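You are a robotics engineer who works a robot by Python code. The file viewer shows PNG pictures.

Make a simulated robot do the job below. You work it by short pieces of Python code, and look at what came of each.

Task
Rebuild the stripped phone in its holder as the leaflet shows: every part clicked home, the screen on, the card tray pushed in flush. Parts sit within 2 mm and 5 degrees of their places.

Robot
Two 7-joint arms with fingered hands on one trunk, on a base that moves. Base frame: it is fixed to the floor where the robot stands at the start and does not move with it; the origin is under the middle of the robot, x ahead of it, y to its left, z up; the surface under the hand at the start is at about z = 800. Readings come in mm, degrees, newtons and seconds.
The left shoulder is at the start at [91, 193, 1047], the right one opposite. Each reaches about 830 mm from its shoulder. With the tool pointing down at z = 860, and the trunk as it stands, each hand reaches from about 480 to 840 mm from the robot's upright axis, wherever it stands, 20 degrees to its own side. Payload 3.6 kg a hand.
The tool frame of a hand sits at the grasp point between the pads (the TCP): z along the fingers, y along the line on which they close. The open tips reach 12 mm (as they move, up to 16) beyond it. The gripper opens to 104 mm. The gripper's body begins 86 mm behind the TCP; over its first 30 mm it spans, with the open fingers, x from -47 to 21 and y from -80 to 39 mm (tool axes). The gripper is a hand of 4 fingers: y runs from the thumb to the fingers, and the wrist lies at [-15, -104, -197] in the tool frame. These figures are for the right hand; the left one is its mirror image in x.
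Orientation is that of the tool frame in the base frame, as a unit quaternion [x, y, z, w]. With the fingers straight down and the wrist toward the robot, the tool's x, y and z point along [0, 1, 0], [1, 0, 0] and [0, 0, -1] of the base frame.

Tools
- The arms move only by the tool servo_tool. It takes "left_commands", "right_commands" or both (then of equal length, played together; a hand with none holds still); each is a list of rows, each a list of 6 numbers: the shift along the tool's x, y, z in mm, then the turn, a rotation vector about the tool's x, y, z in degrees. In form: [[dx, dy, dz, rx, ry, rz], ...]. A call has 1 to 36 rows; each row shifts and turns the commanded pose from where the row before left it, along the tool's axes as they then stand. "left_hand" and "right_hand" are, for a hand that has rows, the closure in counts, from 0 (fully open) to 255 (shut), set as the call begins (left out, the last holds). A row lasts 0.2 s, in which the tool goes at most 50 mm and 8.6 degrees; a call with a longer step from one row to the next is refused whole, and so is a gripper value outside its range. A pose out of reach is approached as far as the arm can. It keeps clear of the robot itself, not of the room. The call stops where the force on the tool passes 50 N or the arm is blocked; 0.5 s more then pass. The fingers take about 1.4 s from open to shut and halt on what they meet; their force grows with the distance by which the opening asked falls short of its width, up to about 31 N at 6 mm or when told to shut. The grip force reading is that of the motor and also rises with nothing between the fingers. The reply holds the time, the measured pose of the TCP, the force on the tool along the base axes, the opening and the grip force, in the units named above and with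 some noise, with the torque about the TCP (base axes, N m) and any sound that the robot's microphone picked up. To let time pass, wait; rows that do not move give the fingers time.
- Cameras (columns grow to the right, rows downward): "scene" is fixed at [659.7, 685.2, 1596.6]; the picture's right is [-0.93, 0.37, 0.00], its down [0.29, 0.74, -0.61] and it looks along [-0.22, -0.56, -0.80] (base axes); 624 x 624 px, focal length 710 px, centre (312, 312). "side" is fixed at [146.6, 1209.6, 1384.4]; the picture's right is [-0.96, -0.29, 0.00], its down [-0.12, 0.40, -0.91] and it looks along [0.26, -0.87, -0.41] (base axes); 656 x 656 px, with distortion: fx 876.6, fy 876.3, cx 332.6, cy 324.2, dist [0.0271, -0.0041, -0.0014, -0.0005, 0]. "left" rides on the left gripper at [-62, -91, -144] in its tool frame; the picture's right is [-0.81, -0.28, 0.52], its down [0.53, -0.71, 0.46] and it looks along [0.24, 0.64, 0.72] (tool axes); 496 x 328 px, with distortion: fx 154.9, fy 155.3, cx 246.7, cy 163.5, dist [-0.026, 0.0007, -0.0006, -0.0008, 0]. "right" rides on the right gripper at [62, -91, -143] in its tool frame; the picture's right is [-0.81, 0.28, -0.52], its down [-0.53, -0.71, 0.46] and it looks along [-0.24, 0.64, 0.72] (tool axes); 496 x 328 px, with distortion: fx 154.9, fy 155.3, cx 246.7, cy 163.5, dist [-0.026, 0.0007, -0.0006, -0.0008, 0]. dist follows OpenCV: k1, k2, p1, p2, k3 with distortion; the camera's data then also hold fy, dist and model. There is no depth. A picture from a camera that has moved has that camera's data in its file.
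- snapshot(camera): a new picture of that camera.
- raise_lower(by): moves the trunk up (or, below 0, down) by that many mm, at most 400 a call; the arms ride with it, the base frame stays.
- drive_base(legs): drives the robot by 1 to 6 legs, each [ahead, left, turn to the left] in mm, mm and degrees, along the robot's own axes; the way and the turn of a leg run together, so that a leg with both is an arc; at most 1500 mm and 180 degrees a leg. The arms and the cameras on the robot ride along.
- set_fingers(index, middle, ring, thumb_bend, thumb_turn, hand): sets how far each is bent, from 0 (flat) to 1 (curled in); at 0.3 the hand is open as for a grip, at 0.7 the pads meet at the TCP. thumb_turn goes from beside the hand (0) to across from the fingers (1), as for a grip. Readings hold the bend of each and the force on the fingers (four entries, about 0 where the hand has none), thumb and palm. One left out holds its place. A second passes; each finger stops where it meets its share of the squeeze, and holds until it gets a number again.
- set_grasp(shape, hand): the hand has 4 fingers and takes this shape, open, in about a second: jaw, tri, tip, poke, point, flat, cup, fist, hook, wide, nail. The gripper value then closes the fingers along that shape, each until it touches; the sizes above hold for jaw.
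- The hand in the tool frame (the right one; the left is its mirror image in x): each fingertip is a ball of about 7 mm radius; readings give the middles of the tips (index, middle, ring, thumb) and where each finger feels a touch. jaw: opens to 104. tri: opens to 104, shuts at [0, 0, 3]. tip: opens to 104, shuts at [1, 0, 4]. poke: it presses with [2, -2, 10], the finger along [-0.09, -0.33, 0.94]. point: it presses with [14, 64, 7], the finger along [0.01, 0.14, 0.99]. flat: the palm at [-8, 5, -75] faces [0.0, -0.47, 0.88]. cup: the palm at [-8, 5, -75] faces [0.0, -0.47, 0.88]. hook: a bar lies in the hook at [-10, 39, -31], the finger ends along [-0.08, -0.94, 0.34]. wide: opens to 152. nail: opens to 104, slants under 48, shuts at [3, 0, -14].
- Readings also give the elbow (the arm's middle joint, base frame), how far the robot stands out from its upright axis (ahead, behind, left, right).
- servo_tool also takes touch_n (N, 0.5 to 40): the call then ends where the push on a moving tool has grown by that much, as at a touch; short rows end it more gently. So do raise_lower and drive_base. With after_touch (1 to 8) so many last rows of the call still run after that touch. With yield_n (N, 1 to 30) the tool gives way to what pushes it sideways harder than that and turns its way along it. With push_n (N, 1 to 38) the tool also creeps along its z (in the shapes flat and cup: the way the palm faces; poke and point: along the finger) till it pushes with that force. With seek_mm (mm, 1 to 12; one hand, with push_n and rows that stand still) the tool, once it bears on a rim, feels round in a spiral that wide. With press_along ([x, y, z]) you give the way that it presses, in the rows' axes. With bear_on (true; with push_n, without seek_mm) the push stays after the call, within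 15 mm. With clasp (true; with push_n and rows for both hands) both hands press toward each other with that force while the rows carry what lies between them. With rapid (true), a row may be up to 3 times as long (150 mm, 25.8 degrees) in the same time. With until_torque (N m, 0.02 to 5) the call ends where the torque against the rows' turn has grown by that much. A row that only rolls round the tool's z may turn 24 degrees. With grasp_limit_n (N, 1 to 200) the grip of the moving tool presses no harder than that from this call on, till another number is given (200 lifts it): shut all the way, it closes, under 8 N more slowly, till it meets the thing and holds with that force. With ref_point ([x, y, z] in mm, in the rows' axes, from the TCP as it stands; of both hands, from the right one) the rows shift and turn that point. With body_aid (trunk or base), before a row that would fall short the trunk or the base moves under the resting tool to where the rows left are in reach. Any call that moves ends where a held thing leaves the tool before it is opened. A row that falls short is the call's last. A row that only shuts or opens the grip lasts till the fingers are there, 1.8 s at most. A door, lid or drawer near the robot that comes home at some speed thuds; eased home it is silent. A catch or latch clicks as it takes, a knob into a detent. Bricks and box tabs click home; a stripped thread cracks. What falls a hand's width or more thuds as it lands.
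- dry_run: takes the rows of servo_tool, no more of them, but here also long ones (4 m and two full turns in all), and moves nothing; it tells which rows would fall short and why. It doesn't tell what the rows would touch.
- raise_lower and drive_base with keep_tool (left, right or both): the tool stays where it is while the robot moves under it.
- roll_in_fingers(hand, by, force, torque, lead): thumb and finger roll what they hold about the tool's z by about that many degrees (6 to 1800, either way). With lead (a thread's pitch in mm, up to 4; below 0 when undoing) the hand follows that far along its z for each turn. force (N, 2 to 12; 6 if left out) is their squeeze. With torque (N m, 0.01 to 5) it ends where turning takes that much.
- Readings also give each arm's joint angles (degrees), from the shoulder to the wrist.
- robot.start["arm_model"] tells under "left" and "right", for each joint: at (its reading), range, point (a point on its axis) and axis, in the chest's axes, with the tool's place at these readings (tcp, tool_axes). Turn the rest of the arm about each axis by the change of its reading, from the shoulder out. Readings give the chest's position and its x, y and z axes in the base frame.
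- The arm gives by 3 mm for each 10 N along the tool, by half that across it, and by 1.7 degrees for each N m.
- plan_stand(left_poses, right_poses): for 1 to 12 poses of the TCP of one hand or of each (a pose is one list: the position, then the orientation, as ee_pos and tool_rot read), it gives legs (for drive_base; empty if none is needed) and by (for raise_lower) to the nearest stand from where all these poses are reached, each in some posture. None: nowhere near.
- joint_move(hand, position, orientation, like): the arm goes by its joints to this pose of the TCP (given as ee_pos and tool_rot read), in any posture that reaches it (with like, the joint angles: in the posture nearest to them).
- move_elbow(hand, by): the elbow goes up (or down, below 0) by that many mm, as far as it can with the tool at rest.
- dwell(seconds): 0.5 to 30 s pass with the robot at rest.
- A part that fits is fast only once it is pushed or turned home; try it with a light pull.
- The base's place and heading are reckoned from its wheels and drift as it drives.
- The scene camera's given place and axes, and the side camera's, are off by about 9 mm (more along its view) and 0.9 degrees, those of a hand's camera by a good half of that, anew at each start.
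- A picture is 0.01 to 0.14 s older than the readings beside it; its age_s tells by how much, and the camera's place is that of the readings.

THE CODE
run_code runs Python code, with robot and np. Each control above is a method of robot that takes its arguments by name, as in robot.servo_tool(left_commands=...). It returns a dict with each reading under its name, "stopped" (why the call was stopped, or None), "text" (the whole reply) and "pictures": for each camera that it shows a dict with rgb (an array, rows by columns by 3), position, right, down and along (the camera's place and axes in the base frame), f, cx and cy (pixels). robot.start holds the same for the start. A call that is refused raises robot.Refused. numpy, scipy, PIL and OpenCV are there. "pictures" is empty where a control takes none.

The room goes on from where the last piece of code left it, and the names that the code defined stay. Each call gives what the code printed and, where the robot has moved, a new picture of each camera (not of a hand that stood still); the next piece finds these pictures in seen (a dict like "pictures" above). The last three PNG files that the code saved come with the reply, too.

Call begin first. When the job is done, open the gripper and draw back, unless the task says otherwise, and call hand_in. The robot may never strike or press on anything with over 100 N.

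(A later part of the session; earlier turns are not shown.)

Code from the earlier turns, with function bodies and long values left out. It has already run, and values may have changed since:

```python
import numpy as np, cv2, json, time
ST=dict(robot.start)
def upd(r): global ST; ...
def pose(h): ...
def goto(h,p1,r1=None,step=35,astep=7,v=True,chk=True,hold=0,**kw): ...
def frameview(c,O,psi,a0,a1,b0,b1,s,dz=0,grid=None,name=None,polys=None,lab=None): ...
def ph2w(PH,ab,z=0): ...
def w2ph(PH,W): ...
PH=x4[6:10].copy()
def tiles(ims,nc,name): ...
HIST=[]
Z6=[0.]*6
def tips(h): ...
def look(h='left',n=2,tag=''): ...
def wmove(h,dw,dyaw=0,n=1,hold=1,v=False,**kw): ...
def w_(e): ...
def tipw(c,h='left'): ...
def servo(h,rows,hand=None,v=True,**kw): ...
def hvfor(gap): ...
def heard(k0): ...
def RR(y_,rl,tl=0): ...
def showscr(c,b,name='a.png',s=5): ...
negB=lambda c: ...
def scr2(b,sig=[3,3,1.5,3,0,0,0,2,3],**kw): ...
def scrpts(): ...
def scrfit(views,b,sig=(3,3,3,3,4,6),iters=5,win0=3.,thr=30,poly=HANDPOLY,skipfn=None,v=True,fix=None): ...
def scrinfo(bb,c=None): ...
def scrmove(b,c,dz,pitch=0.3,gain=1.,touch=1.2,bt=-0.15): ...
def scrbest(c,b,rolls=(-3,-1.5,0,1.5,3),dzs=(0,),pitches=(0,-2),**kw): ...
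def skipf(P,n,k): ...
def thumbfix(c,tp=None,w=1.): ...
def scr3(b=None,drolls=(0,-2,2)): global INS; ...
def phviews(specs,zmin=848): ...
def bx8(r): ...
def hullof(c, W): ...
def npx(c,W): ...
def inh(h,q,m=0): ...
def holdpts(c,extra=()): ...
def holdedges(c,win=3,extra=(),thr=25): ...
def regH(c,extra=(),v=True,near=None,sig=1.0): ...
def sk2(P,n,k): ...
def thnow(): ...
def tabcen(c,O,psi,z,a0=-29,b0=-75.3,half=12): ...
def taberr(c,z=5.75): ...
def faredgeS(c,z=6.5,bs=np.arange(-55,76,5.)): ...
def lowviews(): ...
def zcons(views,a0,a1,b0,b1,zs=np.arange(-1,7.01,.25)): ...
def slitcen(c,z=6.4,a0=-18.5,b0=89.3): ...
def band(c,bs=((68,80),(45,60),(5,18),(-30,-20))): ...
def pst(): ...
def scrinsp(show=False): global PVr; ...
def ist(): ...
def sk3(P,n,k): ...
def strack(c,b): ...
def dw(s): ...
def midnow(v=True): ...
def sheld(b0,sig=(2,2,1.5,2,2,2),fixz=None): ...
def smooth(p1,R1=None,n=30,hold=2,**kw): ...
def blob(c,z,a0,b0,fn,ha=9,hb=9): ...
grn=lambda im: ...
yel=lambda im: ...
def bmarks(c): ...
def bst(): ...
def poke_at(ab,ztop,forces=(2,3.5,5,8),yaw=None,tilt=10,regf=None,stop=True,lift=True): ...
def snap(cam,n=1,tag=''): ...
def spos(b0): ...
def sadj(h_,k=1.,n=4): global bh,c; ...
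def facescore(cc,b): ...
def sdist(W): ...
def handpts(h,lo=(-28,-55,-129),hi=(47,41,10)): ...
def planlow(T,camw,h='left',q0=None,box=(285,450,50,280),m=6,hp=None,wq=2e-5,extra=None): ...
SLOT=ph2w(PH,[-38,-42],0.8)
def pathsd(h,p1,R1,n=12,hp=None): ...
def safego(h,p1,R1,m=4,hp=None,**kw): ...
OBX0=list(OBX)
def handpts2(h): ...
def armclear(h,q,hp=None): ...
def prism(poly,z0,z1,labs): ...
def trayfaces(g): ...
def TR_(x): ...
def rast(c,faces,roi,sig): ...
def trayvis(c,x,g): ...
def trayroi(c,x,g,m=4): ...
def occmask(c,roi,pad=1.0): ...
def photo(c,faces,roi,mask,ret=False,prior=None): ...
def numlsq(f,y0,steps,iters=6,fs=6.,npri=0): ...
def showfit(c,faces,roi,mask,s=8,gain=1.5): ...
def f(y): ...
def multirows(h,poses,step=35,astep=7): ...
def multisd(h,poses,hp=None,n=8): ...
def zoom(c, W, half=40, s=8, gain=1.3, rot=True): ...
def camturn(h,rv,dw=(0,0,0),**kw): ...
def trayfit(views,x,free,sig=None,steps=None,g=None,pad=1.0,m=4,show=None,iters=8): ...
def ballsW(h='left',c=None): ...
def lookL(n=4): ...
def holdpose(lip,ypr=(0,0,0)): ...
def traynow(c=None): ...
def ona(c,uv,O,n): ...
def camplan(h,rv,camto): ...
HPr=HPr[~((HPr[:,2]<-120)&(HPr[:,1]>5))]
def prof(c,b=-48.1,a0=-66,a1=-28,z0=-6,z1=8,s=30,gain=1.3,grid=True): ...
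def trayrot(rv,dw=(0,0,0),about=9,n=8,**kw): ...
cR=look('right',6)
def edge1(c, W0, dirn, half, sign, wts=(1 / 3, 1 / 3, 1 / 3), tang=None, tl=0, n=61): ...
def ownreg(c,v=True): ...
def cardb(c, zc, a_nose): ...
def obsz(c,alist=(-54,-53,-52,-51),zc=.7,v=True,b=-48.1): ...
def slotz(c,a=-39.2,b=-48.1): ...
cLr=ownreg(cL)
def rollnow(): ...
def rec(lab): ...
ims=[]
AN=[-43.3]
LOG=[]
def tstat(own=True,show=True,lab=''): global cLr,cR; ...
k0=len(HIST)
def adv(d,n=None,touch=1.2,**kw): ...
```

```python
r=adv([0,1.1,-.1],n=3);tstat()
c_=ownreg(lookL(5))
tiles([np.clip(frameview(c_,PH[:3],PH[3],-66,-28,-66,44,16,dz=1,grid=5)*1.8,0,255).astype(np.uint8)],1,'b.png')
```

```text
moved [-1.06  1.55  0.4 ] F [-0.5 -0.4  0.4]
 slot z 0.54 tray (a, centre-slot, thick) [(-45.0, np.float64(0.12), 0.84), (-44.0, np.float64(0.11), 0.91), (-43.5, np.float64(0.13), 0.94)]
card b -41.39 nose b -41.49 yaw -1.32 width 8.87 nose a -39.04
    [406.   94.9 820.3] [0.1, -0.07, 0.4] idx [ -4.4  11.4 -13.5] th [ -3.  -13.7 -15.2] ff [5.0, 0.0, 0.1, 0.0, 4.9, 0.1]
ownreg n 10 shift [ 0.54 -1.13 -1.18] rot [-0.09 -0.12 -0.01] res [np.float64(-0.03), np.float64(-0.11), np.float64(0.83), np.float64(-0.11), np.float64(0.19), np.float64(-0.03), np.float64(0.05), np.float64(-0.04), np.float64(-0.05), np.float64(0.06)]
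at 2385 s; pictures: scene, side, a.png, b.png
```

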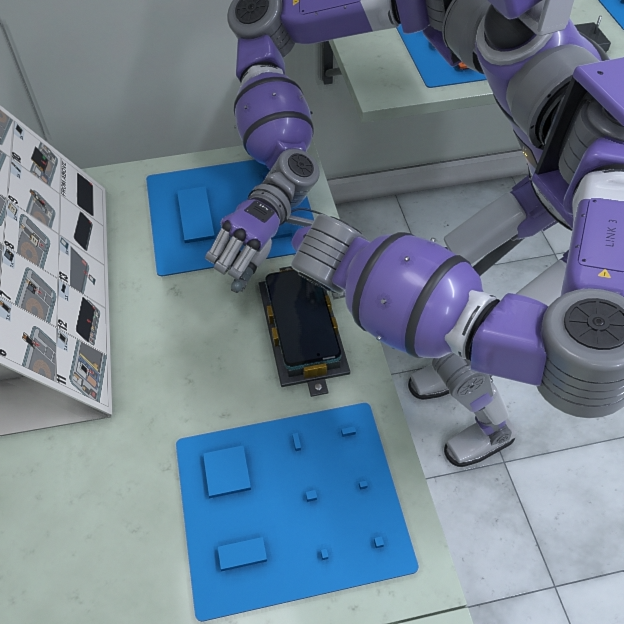

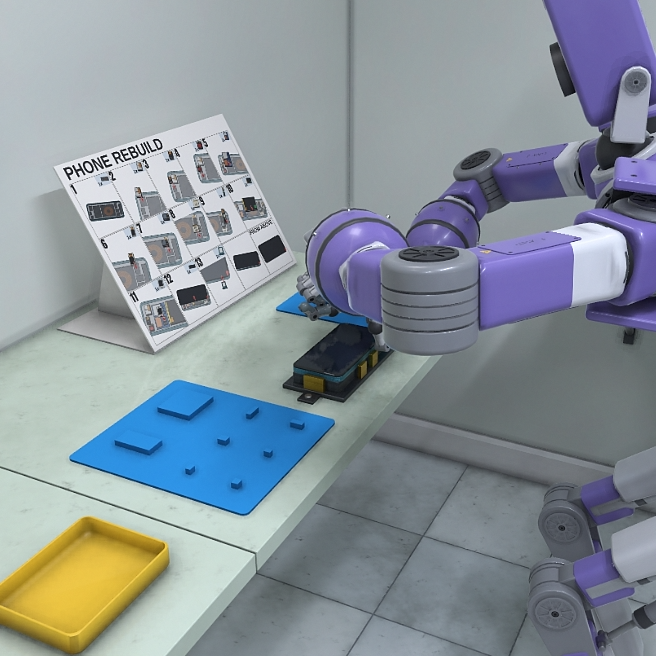

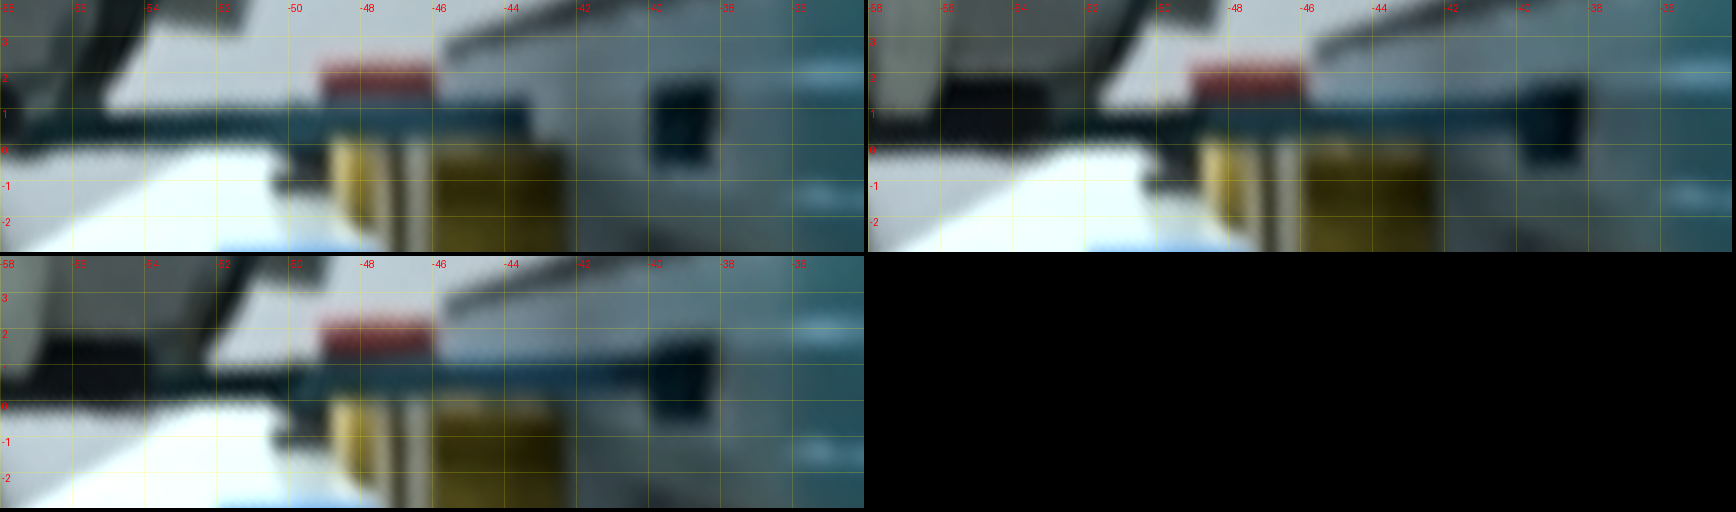

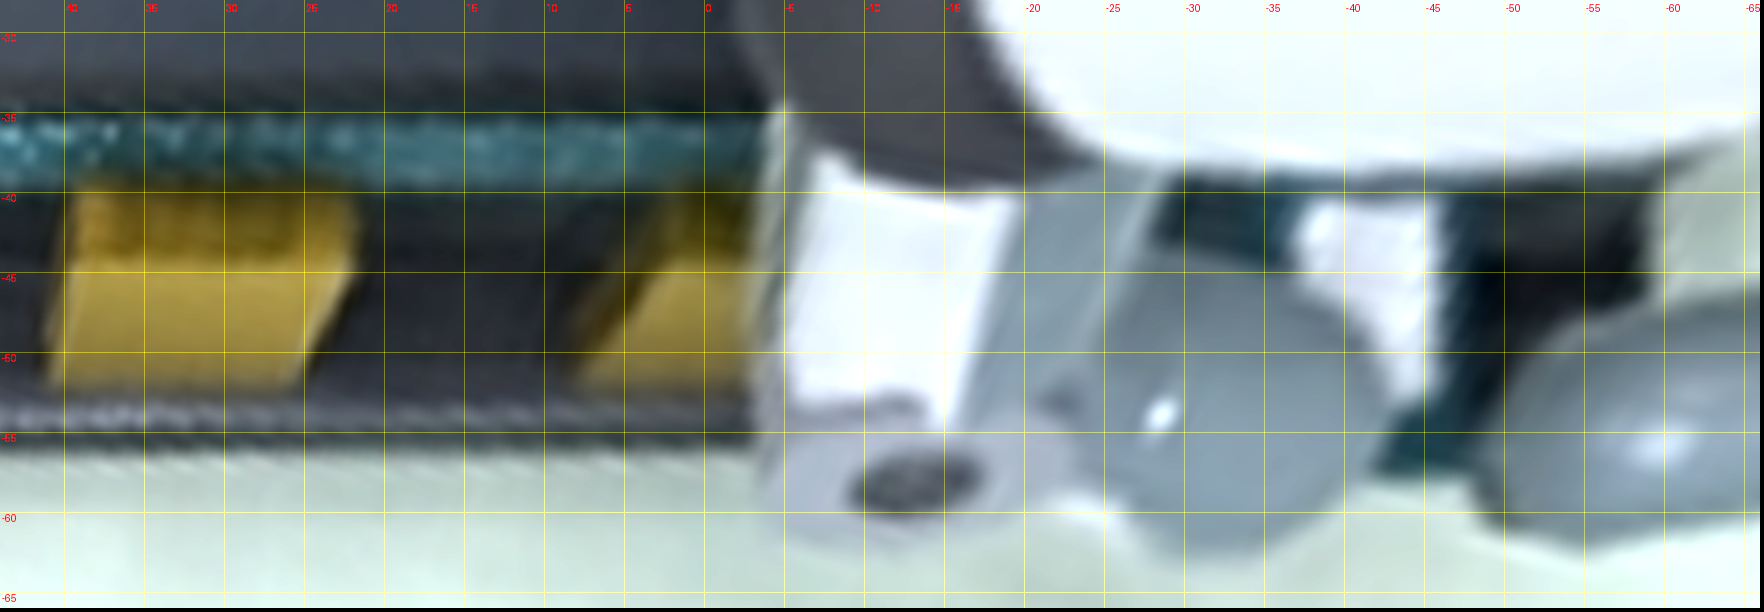

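```python
r=adv([4.5,.3,-.2],touch=1.1);print(r['stopped'],heard(k0));tstat()
```

```text
moved [ 5.36  1.96 -0.4 ] F [0.6 0.1 0.2]
None []
 slot z 0.59 tray (a, centre-slot, thick) [(-45.0, np.float64(-0.29), 1.01), (-44.0, np.float64(-0.26), 0.98), (-43.5, np.float64(-0.25), 0.94)]
card b -41.68 nose b -41.77 yaw -1.16 width 8.63 nose a -34.95
    [411.6  96.  819.9] [-0.19, -0.27, -0.02] idx [ -4.4  11.4 -13.5] th [ -3.  -13.7 -15.2] ff [5.0, 0.1, 0.1, 0.1, 4.8, 0.0]
at 2389 s; pictures: scene, left, side, a.png
```

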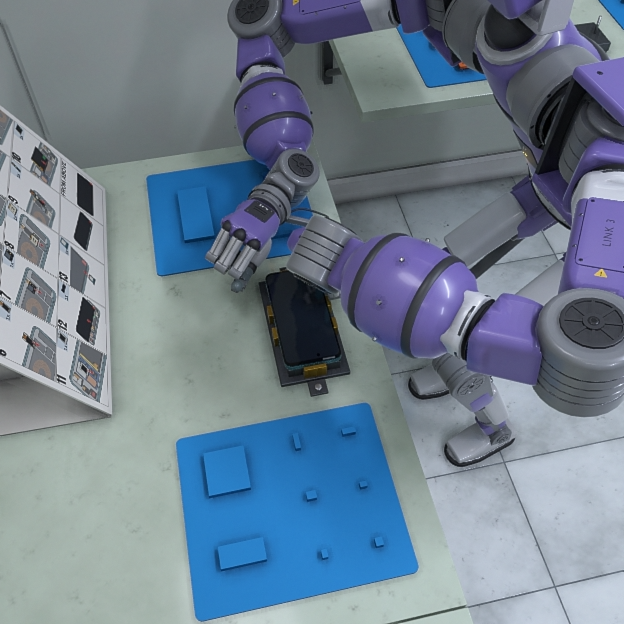

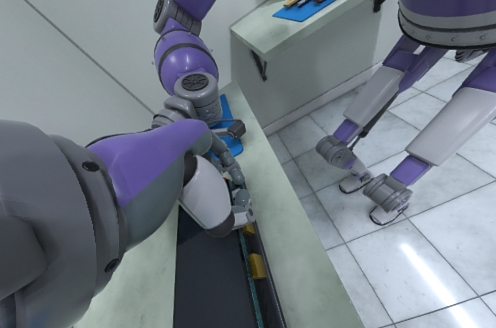

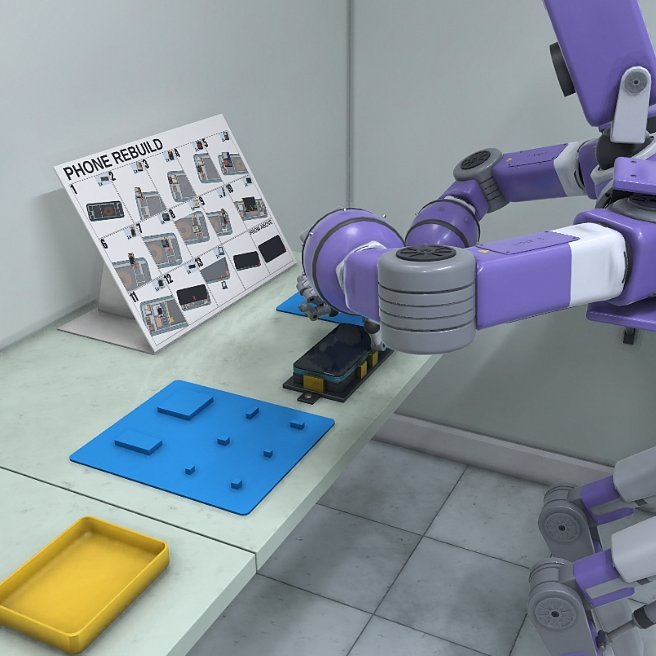

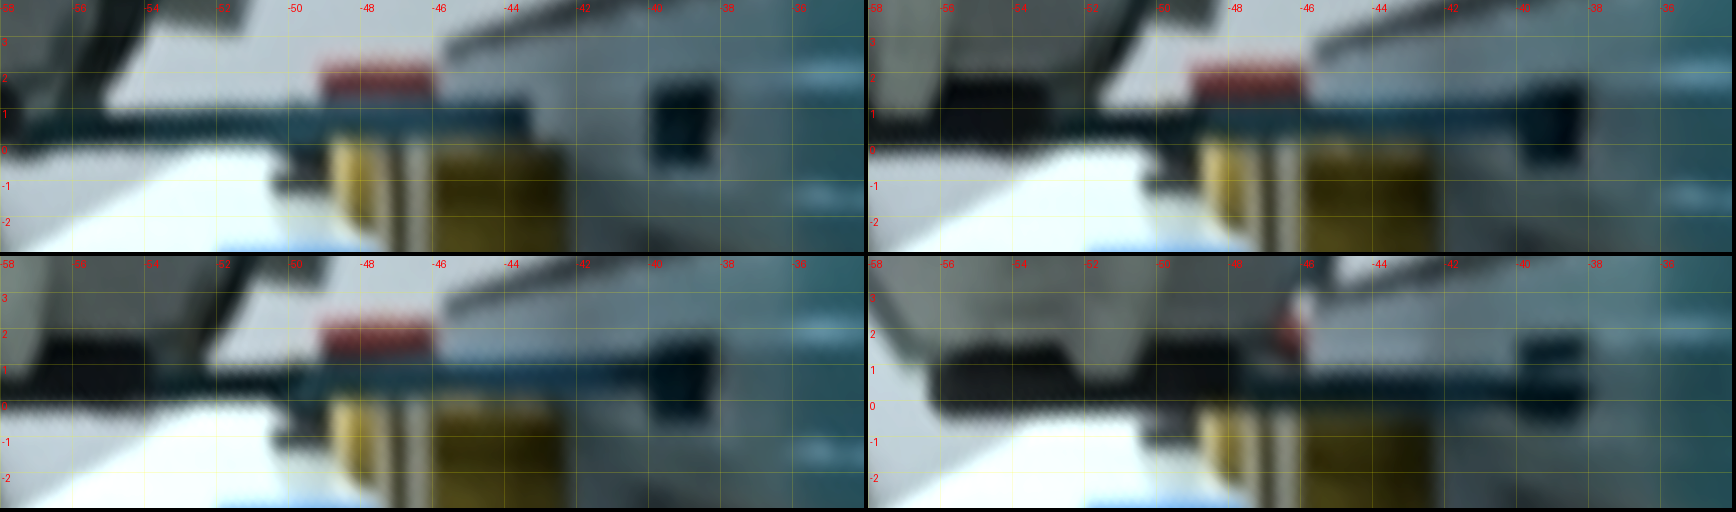

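```python
r=adv([3.6,0,0.05],touch=1.5);print(r['stopped'],heard(k0));tstat(own=False)
```

```text
moved [ 3.44 -3.2  -0.7 ] F [-0.2 -0.2  0.4]
None []
    [414.5  92.3 819.2] [0.03, 0.0, -0.1] idx [ -3.9   9.9 -13.5] th [ -2.7 -14.5 -13.8] ff [4.5, 0.0, 0.0, 0.1, 4.1, 0.0]
at 2392 s; pictures: scene, side, a.png
```

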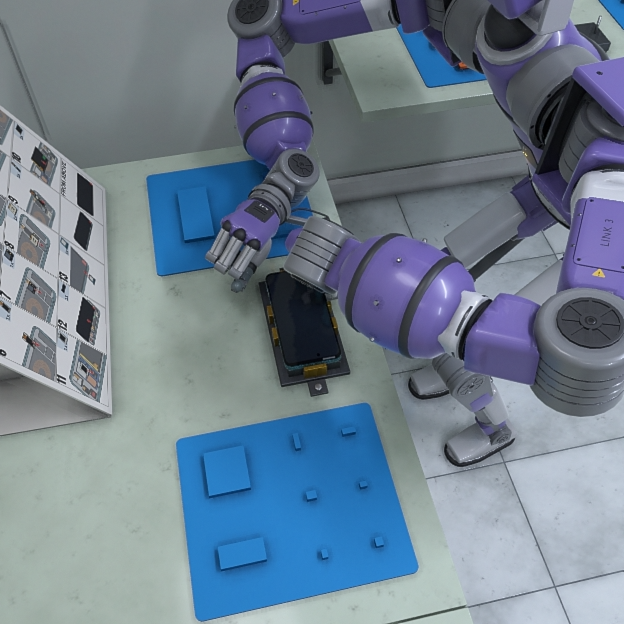

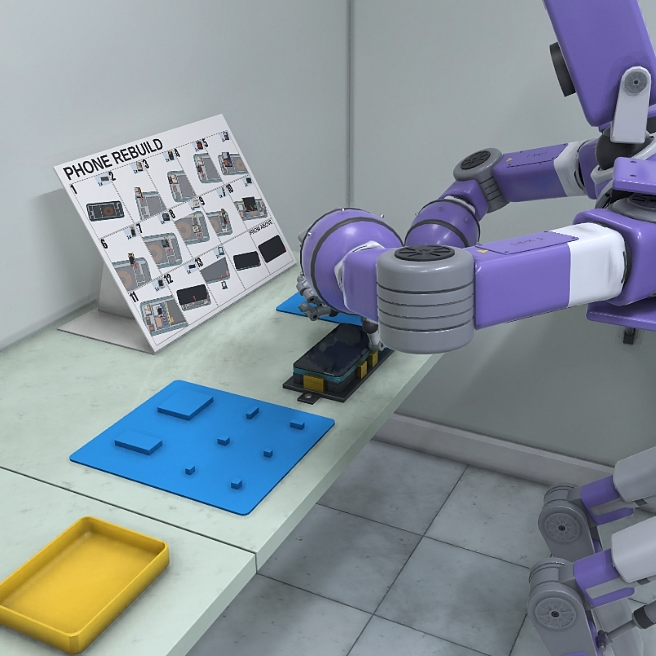

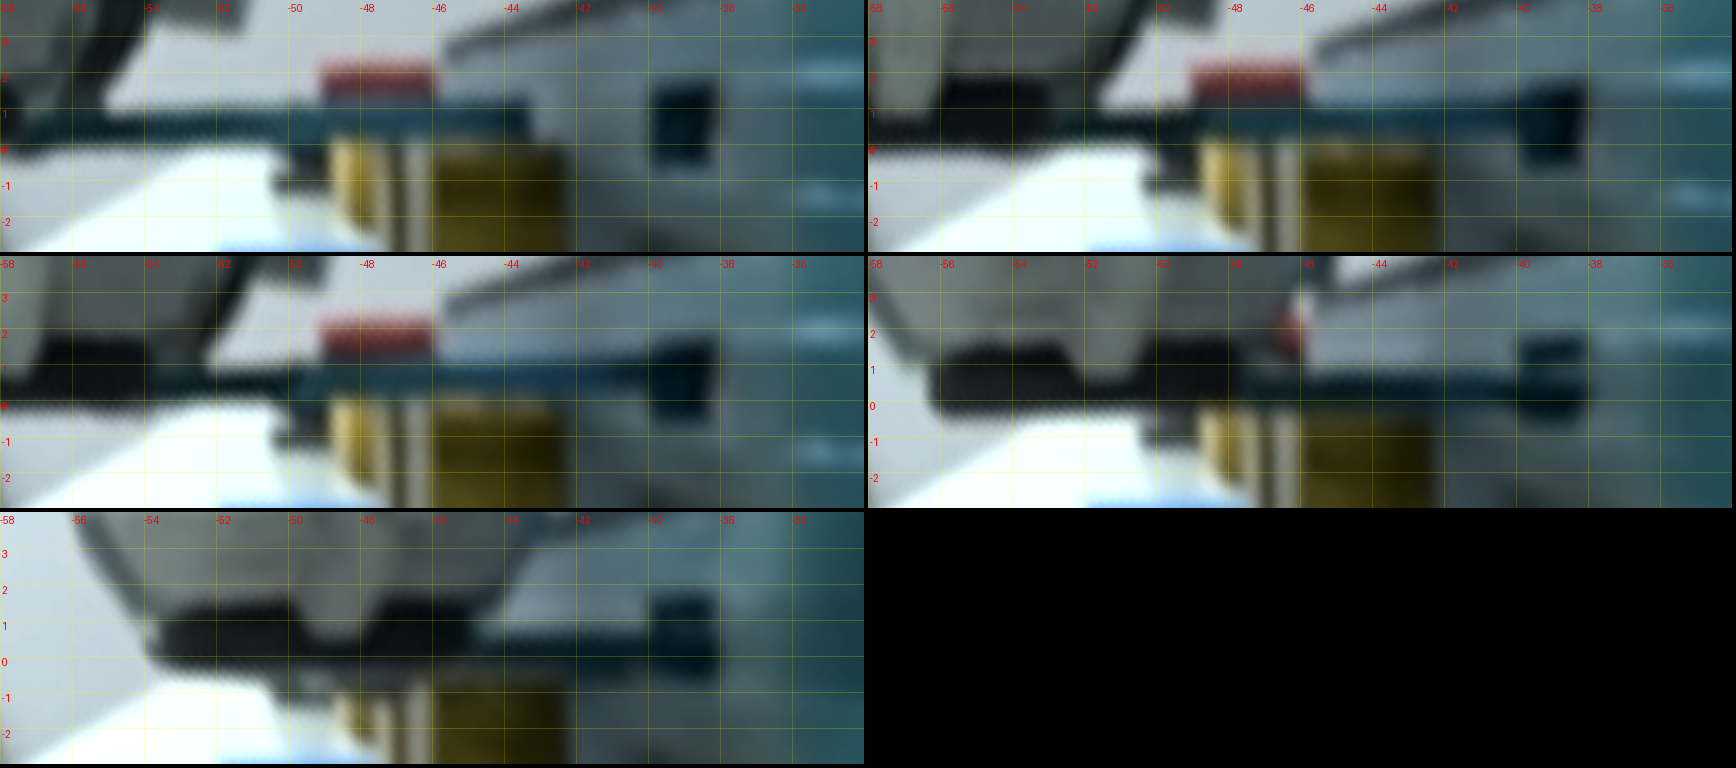

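```python
cLr=ownreg(lookL(6));AN[0]=-31.5
tiles([np.clip(frameview(cLr,PH[:3],PH[3],-62,-24,-66,44,16,dz=1,grid=5)*1.8,0,255).astype(np.uint8)],1,'b.png')
tiles([prof(cR,a0=-64,a1=-26,z0=-5,z1=24,s=26,gain=1.5)],1,'a.png')
```

```text
ownreg n 9 shift [ 0.16 -0.03  0.01] rot [-0.11 -0.04 -0.07] res [np.float64(-0.02), np.float64(-0.18), np.float64(0.53), np.float64(-0.22), np.float64(0.17), np.float64(-0.02), np.float64(-0.02), np.float64(0.05), np.float64(0.03)]
at 2392 s; pictures: b.png, a.png
```

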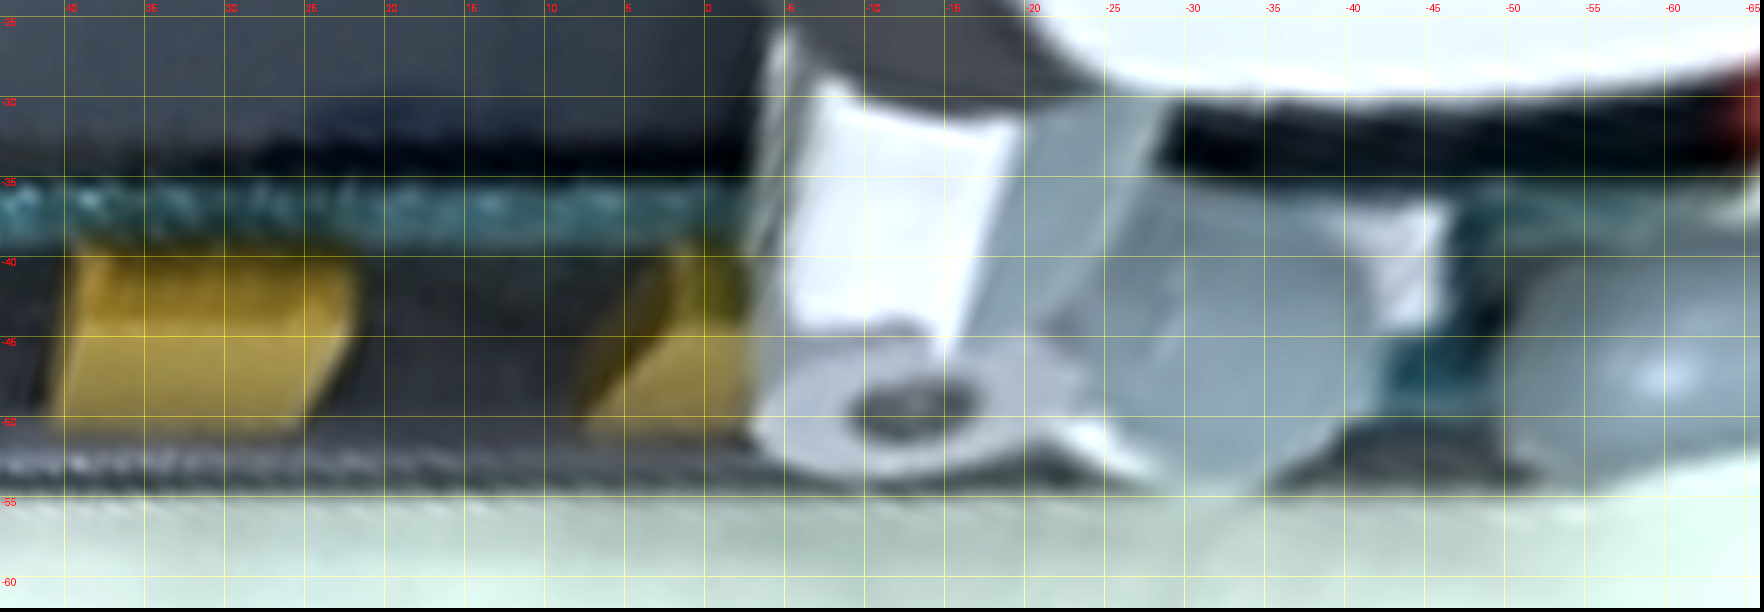

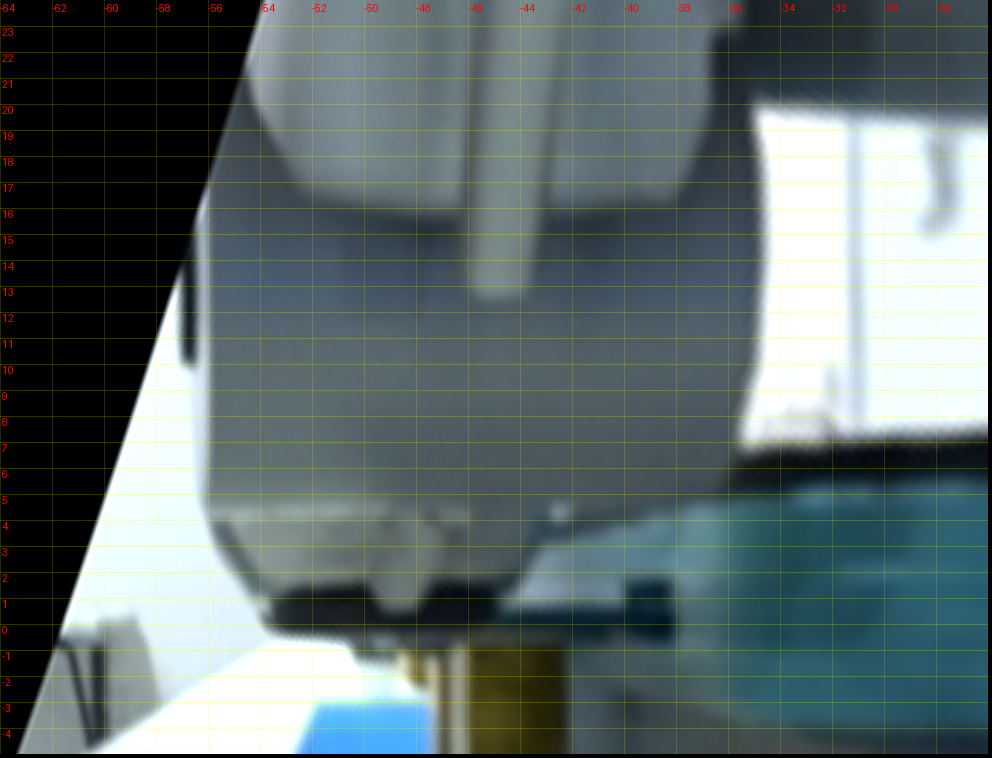

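```python
r=adv([3.0,0.1,0.25],touch=1.3);print(r['stopped'],heard(k0));tstat(own=False)
```

```text
moved [3.08 1.   1.9 ] F [-0.4  0.4 -0.9]
None []
    [417.7  92.8 821.1] [-0.2, -0.45, -0.17] idx [ -3.9   9.9 -13.5] th [ -2.7 -14.5 -13.8] ff [2.7, 0.0, 0.1, 0.0, 2.9, 0.0]
at 2395 s; pictures: scene, left, side, a.png
```

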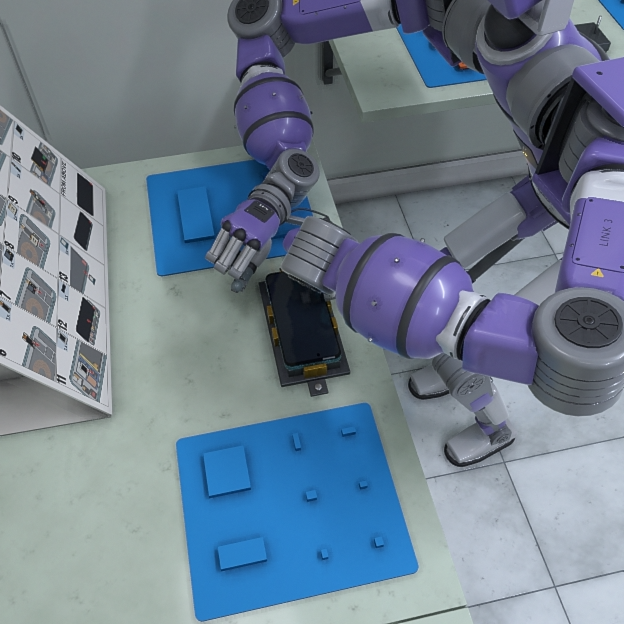

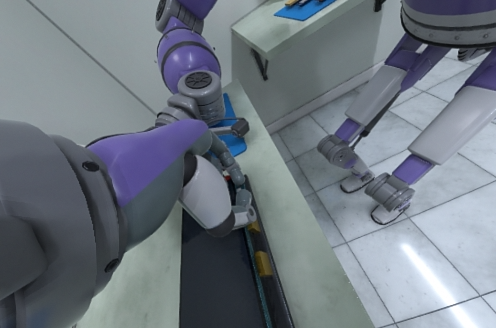

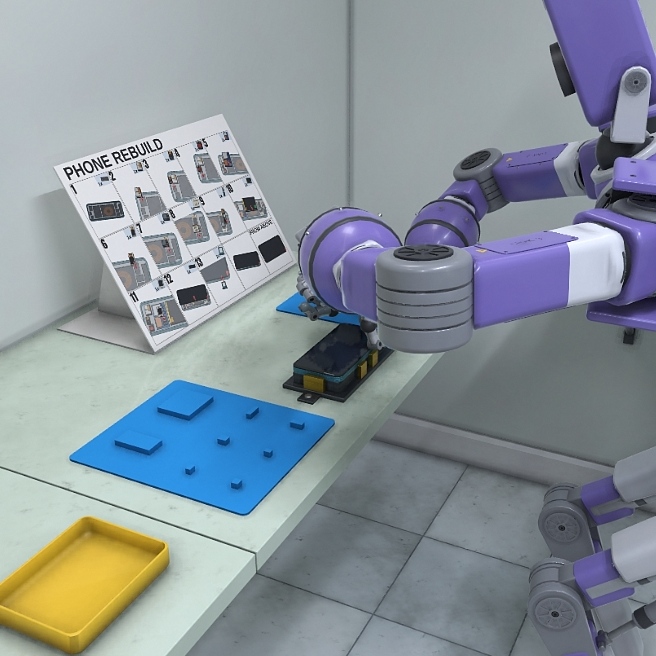

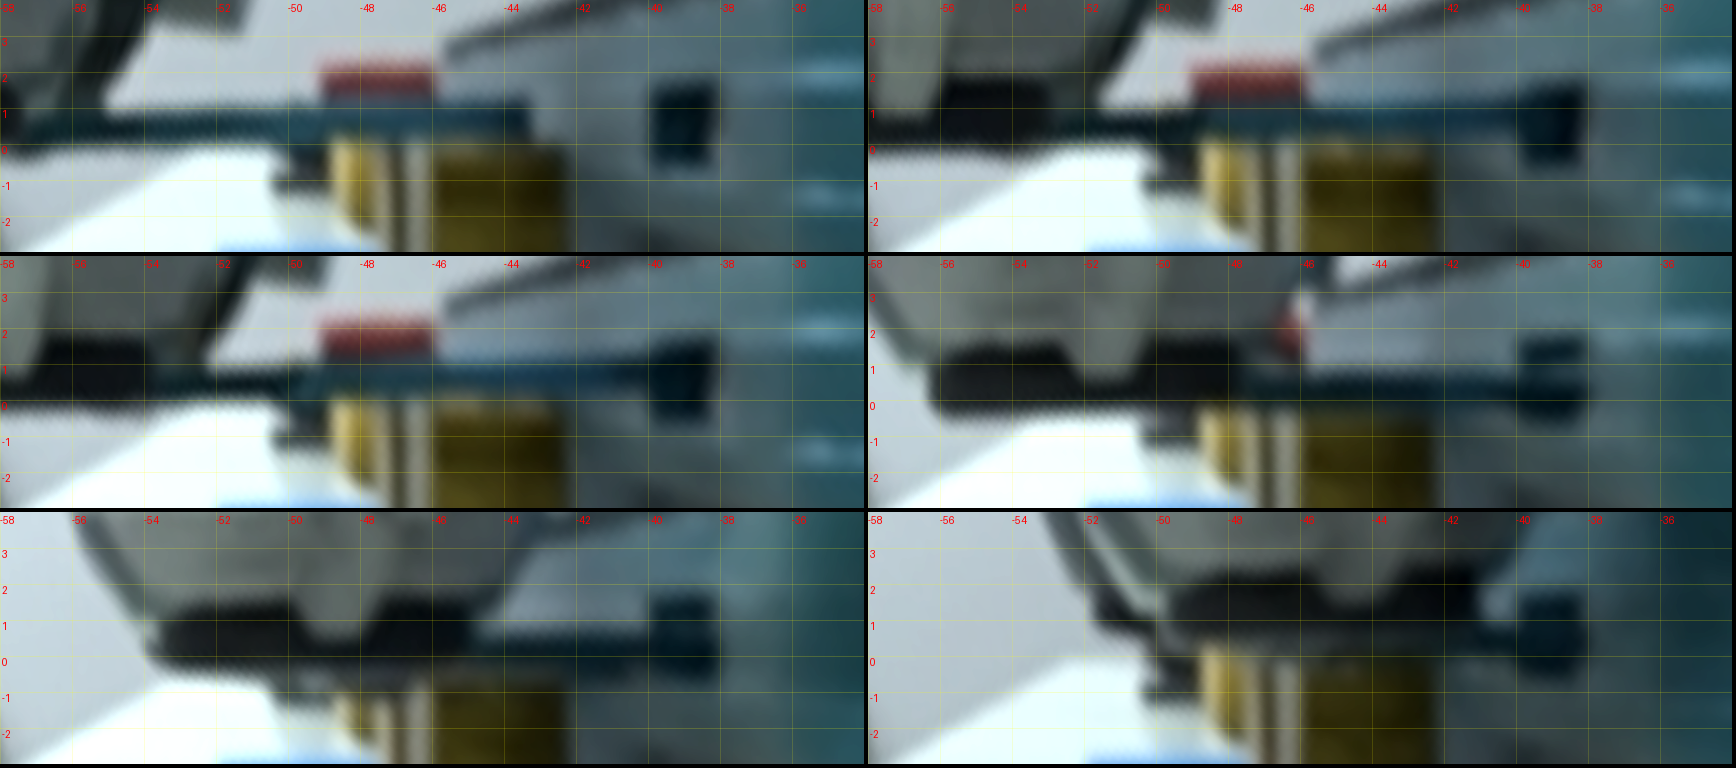

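```python
r=servo('left',[Z6]*4,hand=hvfor(25),v=True);print(tips('left'))
tstat(own=False)
if max(ST['left_finger forces'])<.4:
    r=wmove('left',w_([-14,0,3]),n=7,hold=2,touch_n=2);print(tips('left'));tstat(own=False)
print(heard(k0))
```

```text
t=2396.6 pos=[417.6, 92.8, 821.2] F=[0.6, 0.5, -0.5] w=17.2 gf=0.1 meanF=[-0.09, -0.2, -0.09]
idx [ -3.   17.  -12.9] th [ -2.8 -16.9 -13.8] ff [0.0, 0.1, 0.1, 0.0, 0.3, 0.1]
    [417.6  92.8 821.2] [-0.09, -0.2, -0.09] idx [ -3.   17.  -12.9] th [ -2.8 -16.9 -13.8] ff [0.0, 0.1, 0.1, 0.0, 0.3, 0.1]
idx [ -2.9  16.1 -14.4] th [ -3.2 -16.6 -14.5] ff [0.0, 0.1, 0.0, 0.0, 0.0, 0.0]
    [405.2  94.7 823.4] [0.38, 0.0, -0.03] idx [ -2.9  16.1 -14.4] th [ -3.2 -16.6 -14.5] ff [0.0, 0.1, 0.0, 0.0, 0.0, 0.0]
[]
at 2399 s; pictures: scene, left, side, a.png
```

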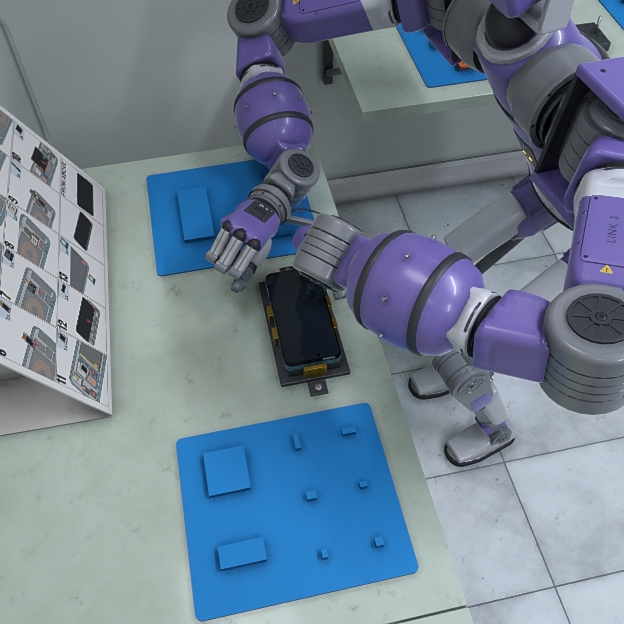

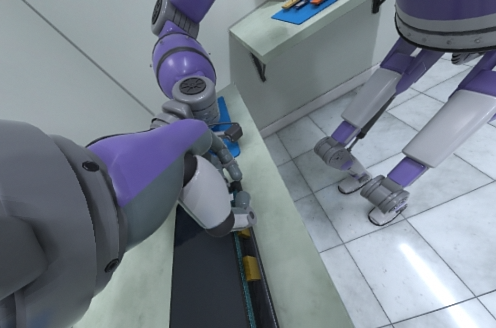

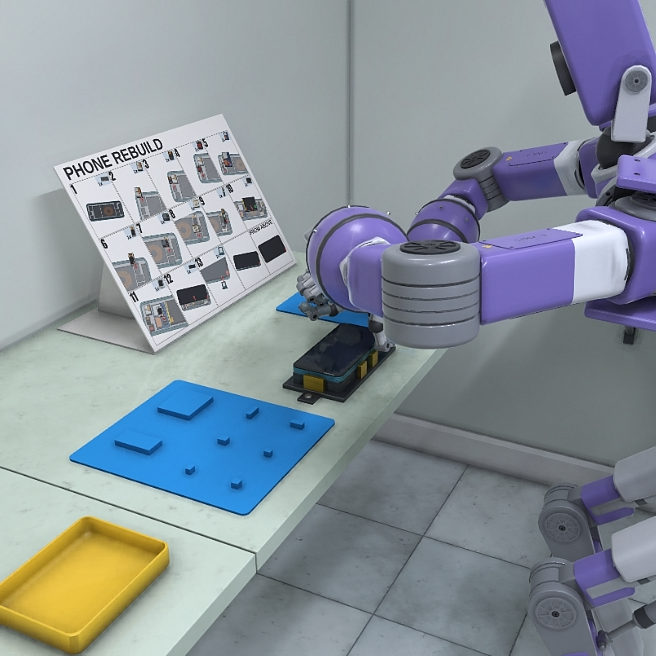

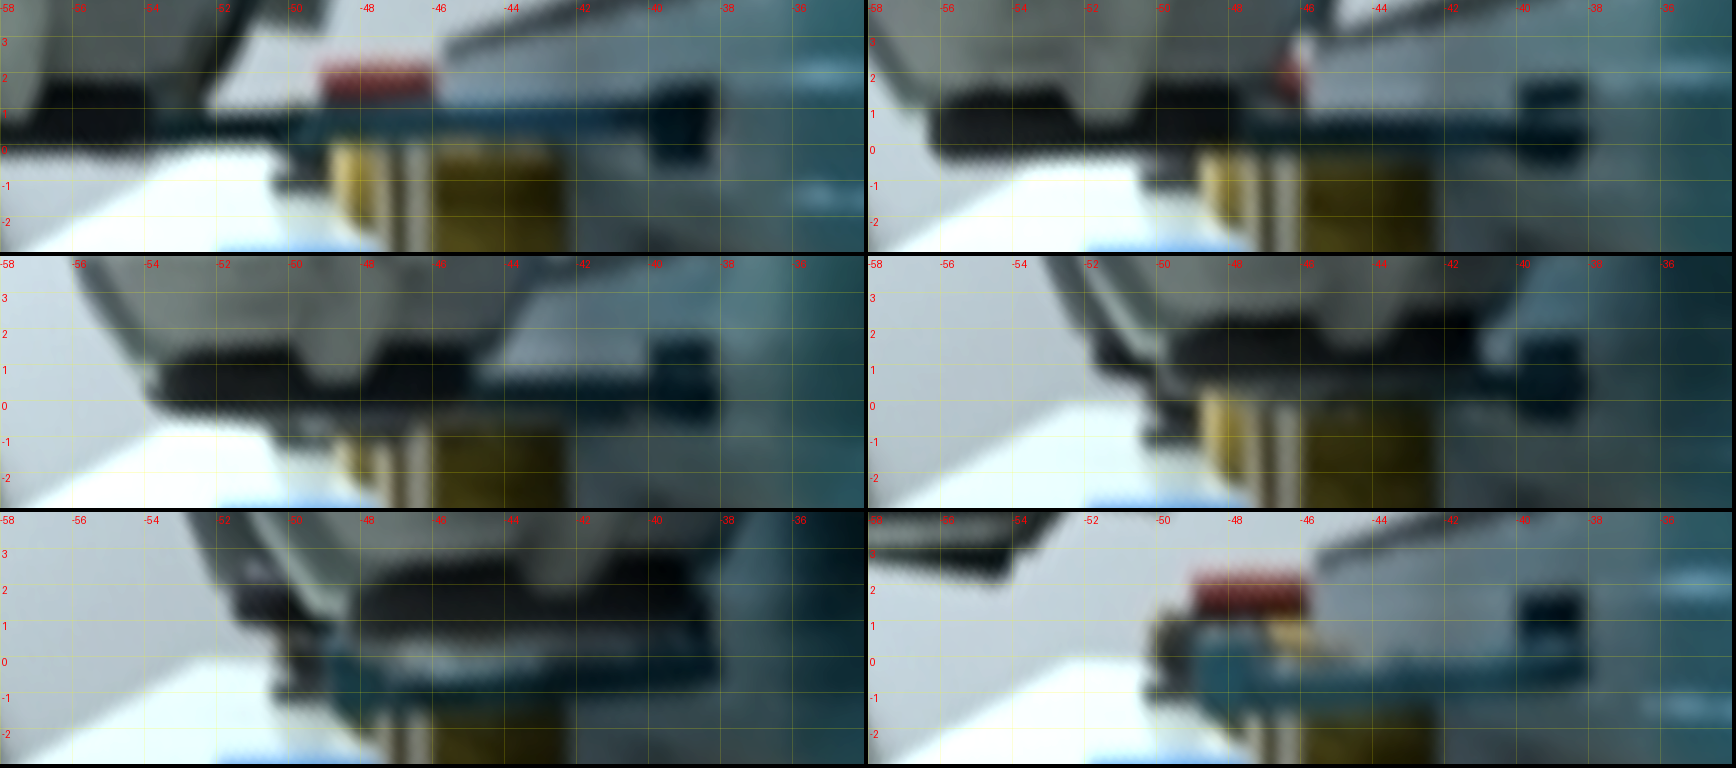

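```python
r=wmove('left',w_([-12,0,30]),n=5,hold=1)
r=upd(robot.set_grasp(shape='poke',hand='left'));print(tips('left'))
p,R=pose('left');r=goto('left',p+w_([0,0,0]),RR(-99,0,0),step=6,astep=3,hold=2,v=False)
cR=look('right',6);cLr=ownreg(lookL(6))
tiles([prof(cR,a0=-56,a1=-32,z0=-4,z1=6,s=50,gain=1.7)],1,'a.png')
tiles([np.clip(frameview(cLr,PH[:3],PH[3],-62,-24,-66,44,16,dz=.3,grid=5)*1.8,0,255).astype(np.uint8)],1,'b.png')
print(w2ph(PH,cLr['position']),w2ph(PH,tipw(cLr)))
```

```text
idx [-1.4  6.7  5.1] th [-10.3  -0.7 -38.6] ff [0.1, 0.0, 0.0, 0.0, 0.0, 0.1]
code410:11: RuntimeWarning: invalid value encountered in scalar divide
  return (w@ts)/w.sum(),hi-lo
ownreg n 9 shift [ 0.04 -0.34 -0.82] rot [-0.11 -0.15 -0.11] res [np.float64(-0.04), np.float64(-0.08), np.float64(0.18), np.float64(-0.09), np.float64(0.16), np.float64(-0.05), np.float64(-0.06), np.float64(-0.01), np.float64(0.31)]
[-132.33   49.    168.69] [-70.26 -43.69  22.87]
at 2403 s; pictures: scene, left, side, a.png, b.png
```

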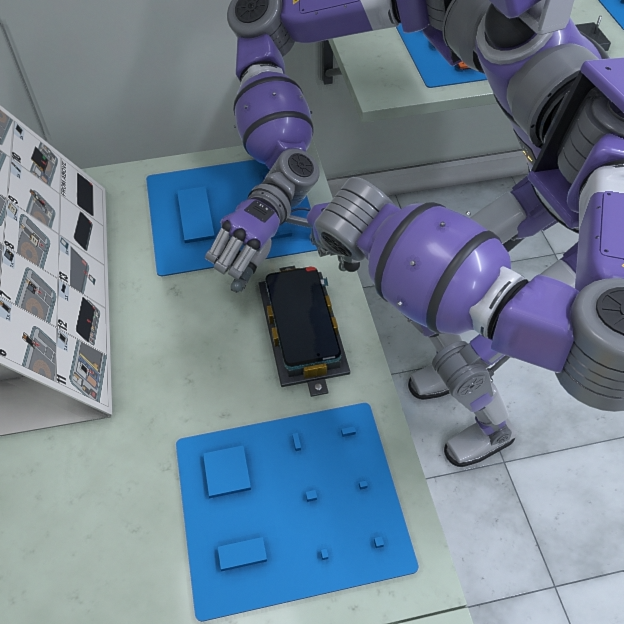

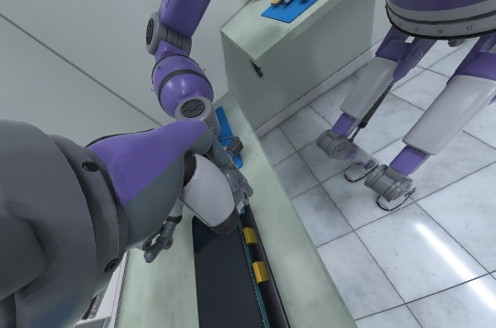

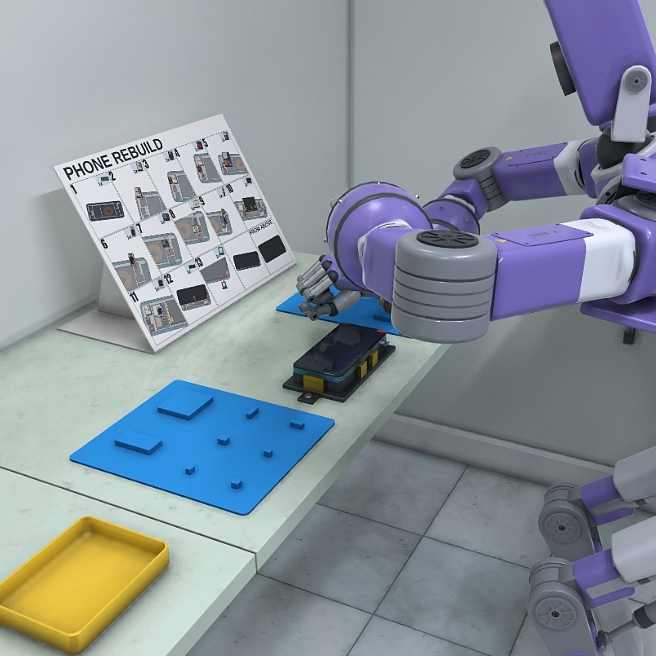

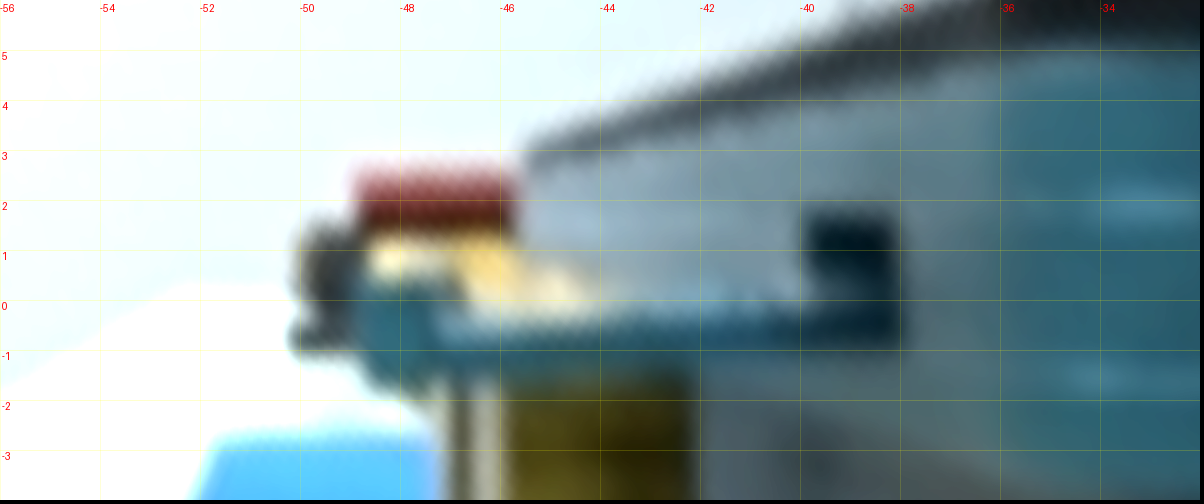

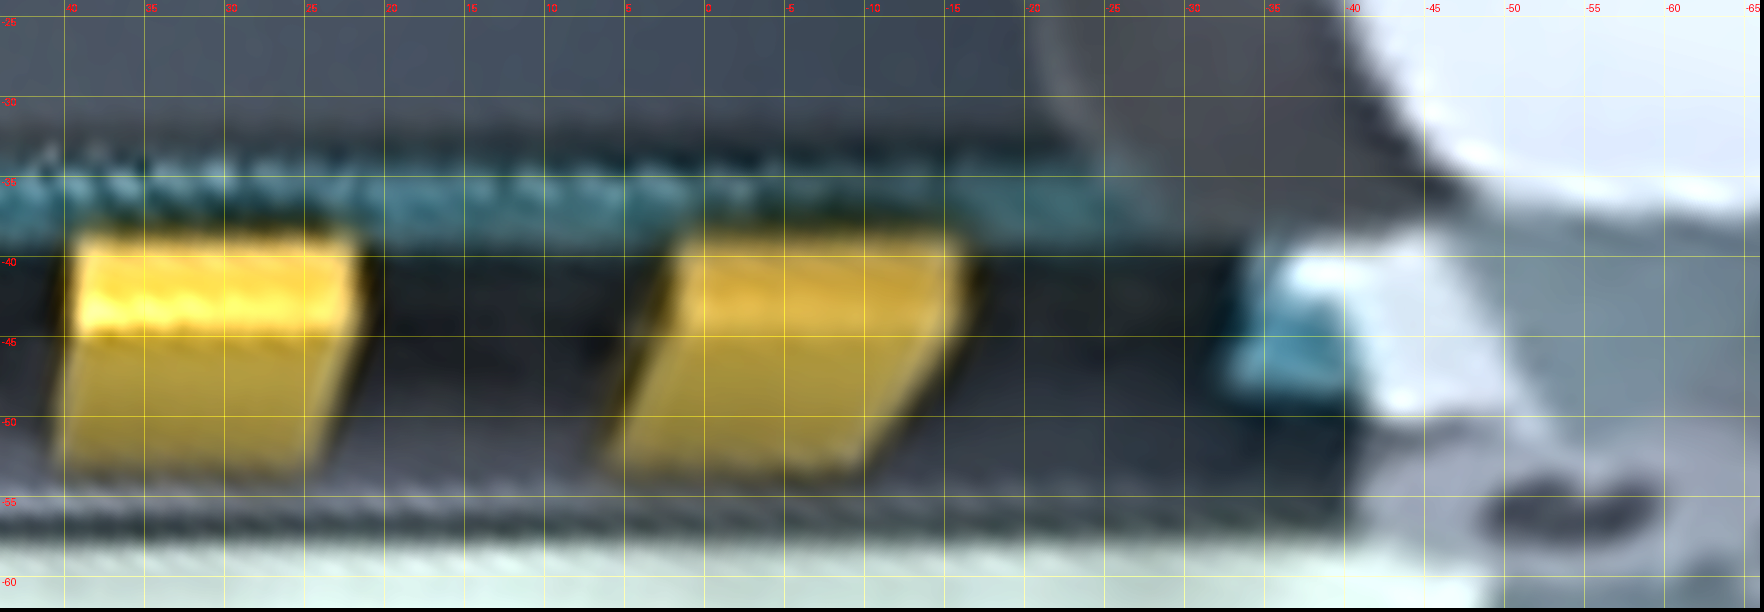

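```python
p,R=pose('left');r=goto('left',p+w_([0,90,70]),R,step=20,hold=1,v=False);print(pose('left')[0],ST['left_joint angles'])
OBX=OBX0+[(np.array([-50,-51,-3.]),np.array([-38,-33,3.])),(np.array([-140,-20,80.]),np.array([0,200,300.]))]
OB4=[]
for cam in ((-70,-72,5),(-82,-58,7),(-85,-42,9),(-62,-80,4)):
    print(cam,end=' ');OB4.append(planlow(SLOT+w_([-2,0,0]),ph2w(PH,cam[:2],cam[2]),h='right',box=(50,200,50,280),hp=HPr,m=5))
```

```text
[405.4 187.7 924.8] [140.0, 69.9, -91.8, 116.5, 128.6, -75.6, -53.7]
(-70, -72, 5) cost 0.08 tcp [103. -24.  38.] cam [-67. -74.   6.] uv [145. 148.] cl 4.9 q [101.  26. -98. 115. -40. -66.  81.] wrist [369. -19. 871.] elb [ 357. -304.  919.] gap 95.0
(-82, -58, 7) cost 0.09 tcp [ 89. -26.  60.] cam [-81. -60.  10.] uv [161. 233.] cl 4.9 q [ 102.   23. -103.  116.  -48.  -78.   87.] wrist [349.  -5. 862.] elb [ 364. -288.  920.] gap 95.0
(-85, -42, 9) cost 0.06 tcp [ 92. -57.  52.] cam [-83. -42.  10.] uv [178. 233.] cl 4.9 q [ 99.  17. -99. 117. -41. -96.  70.] wrist [327.  30. 875.] elb [ 364. -256.  902.] gap 95.0
(-62, -80, 4) cost 0.1 tcp [ 89. -10.  63.] cam [-66. -82.   5.] uv [128. 163.] cl 4.8 q [ 107.   27. -105.  114.  -53.  -62.   94.] wrist [378. -31. 862.] elb [ 365. -309.  942.] gap 95.0
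at 2405 s; pictures: scene, left, side
```

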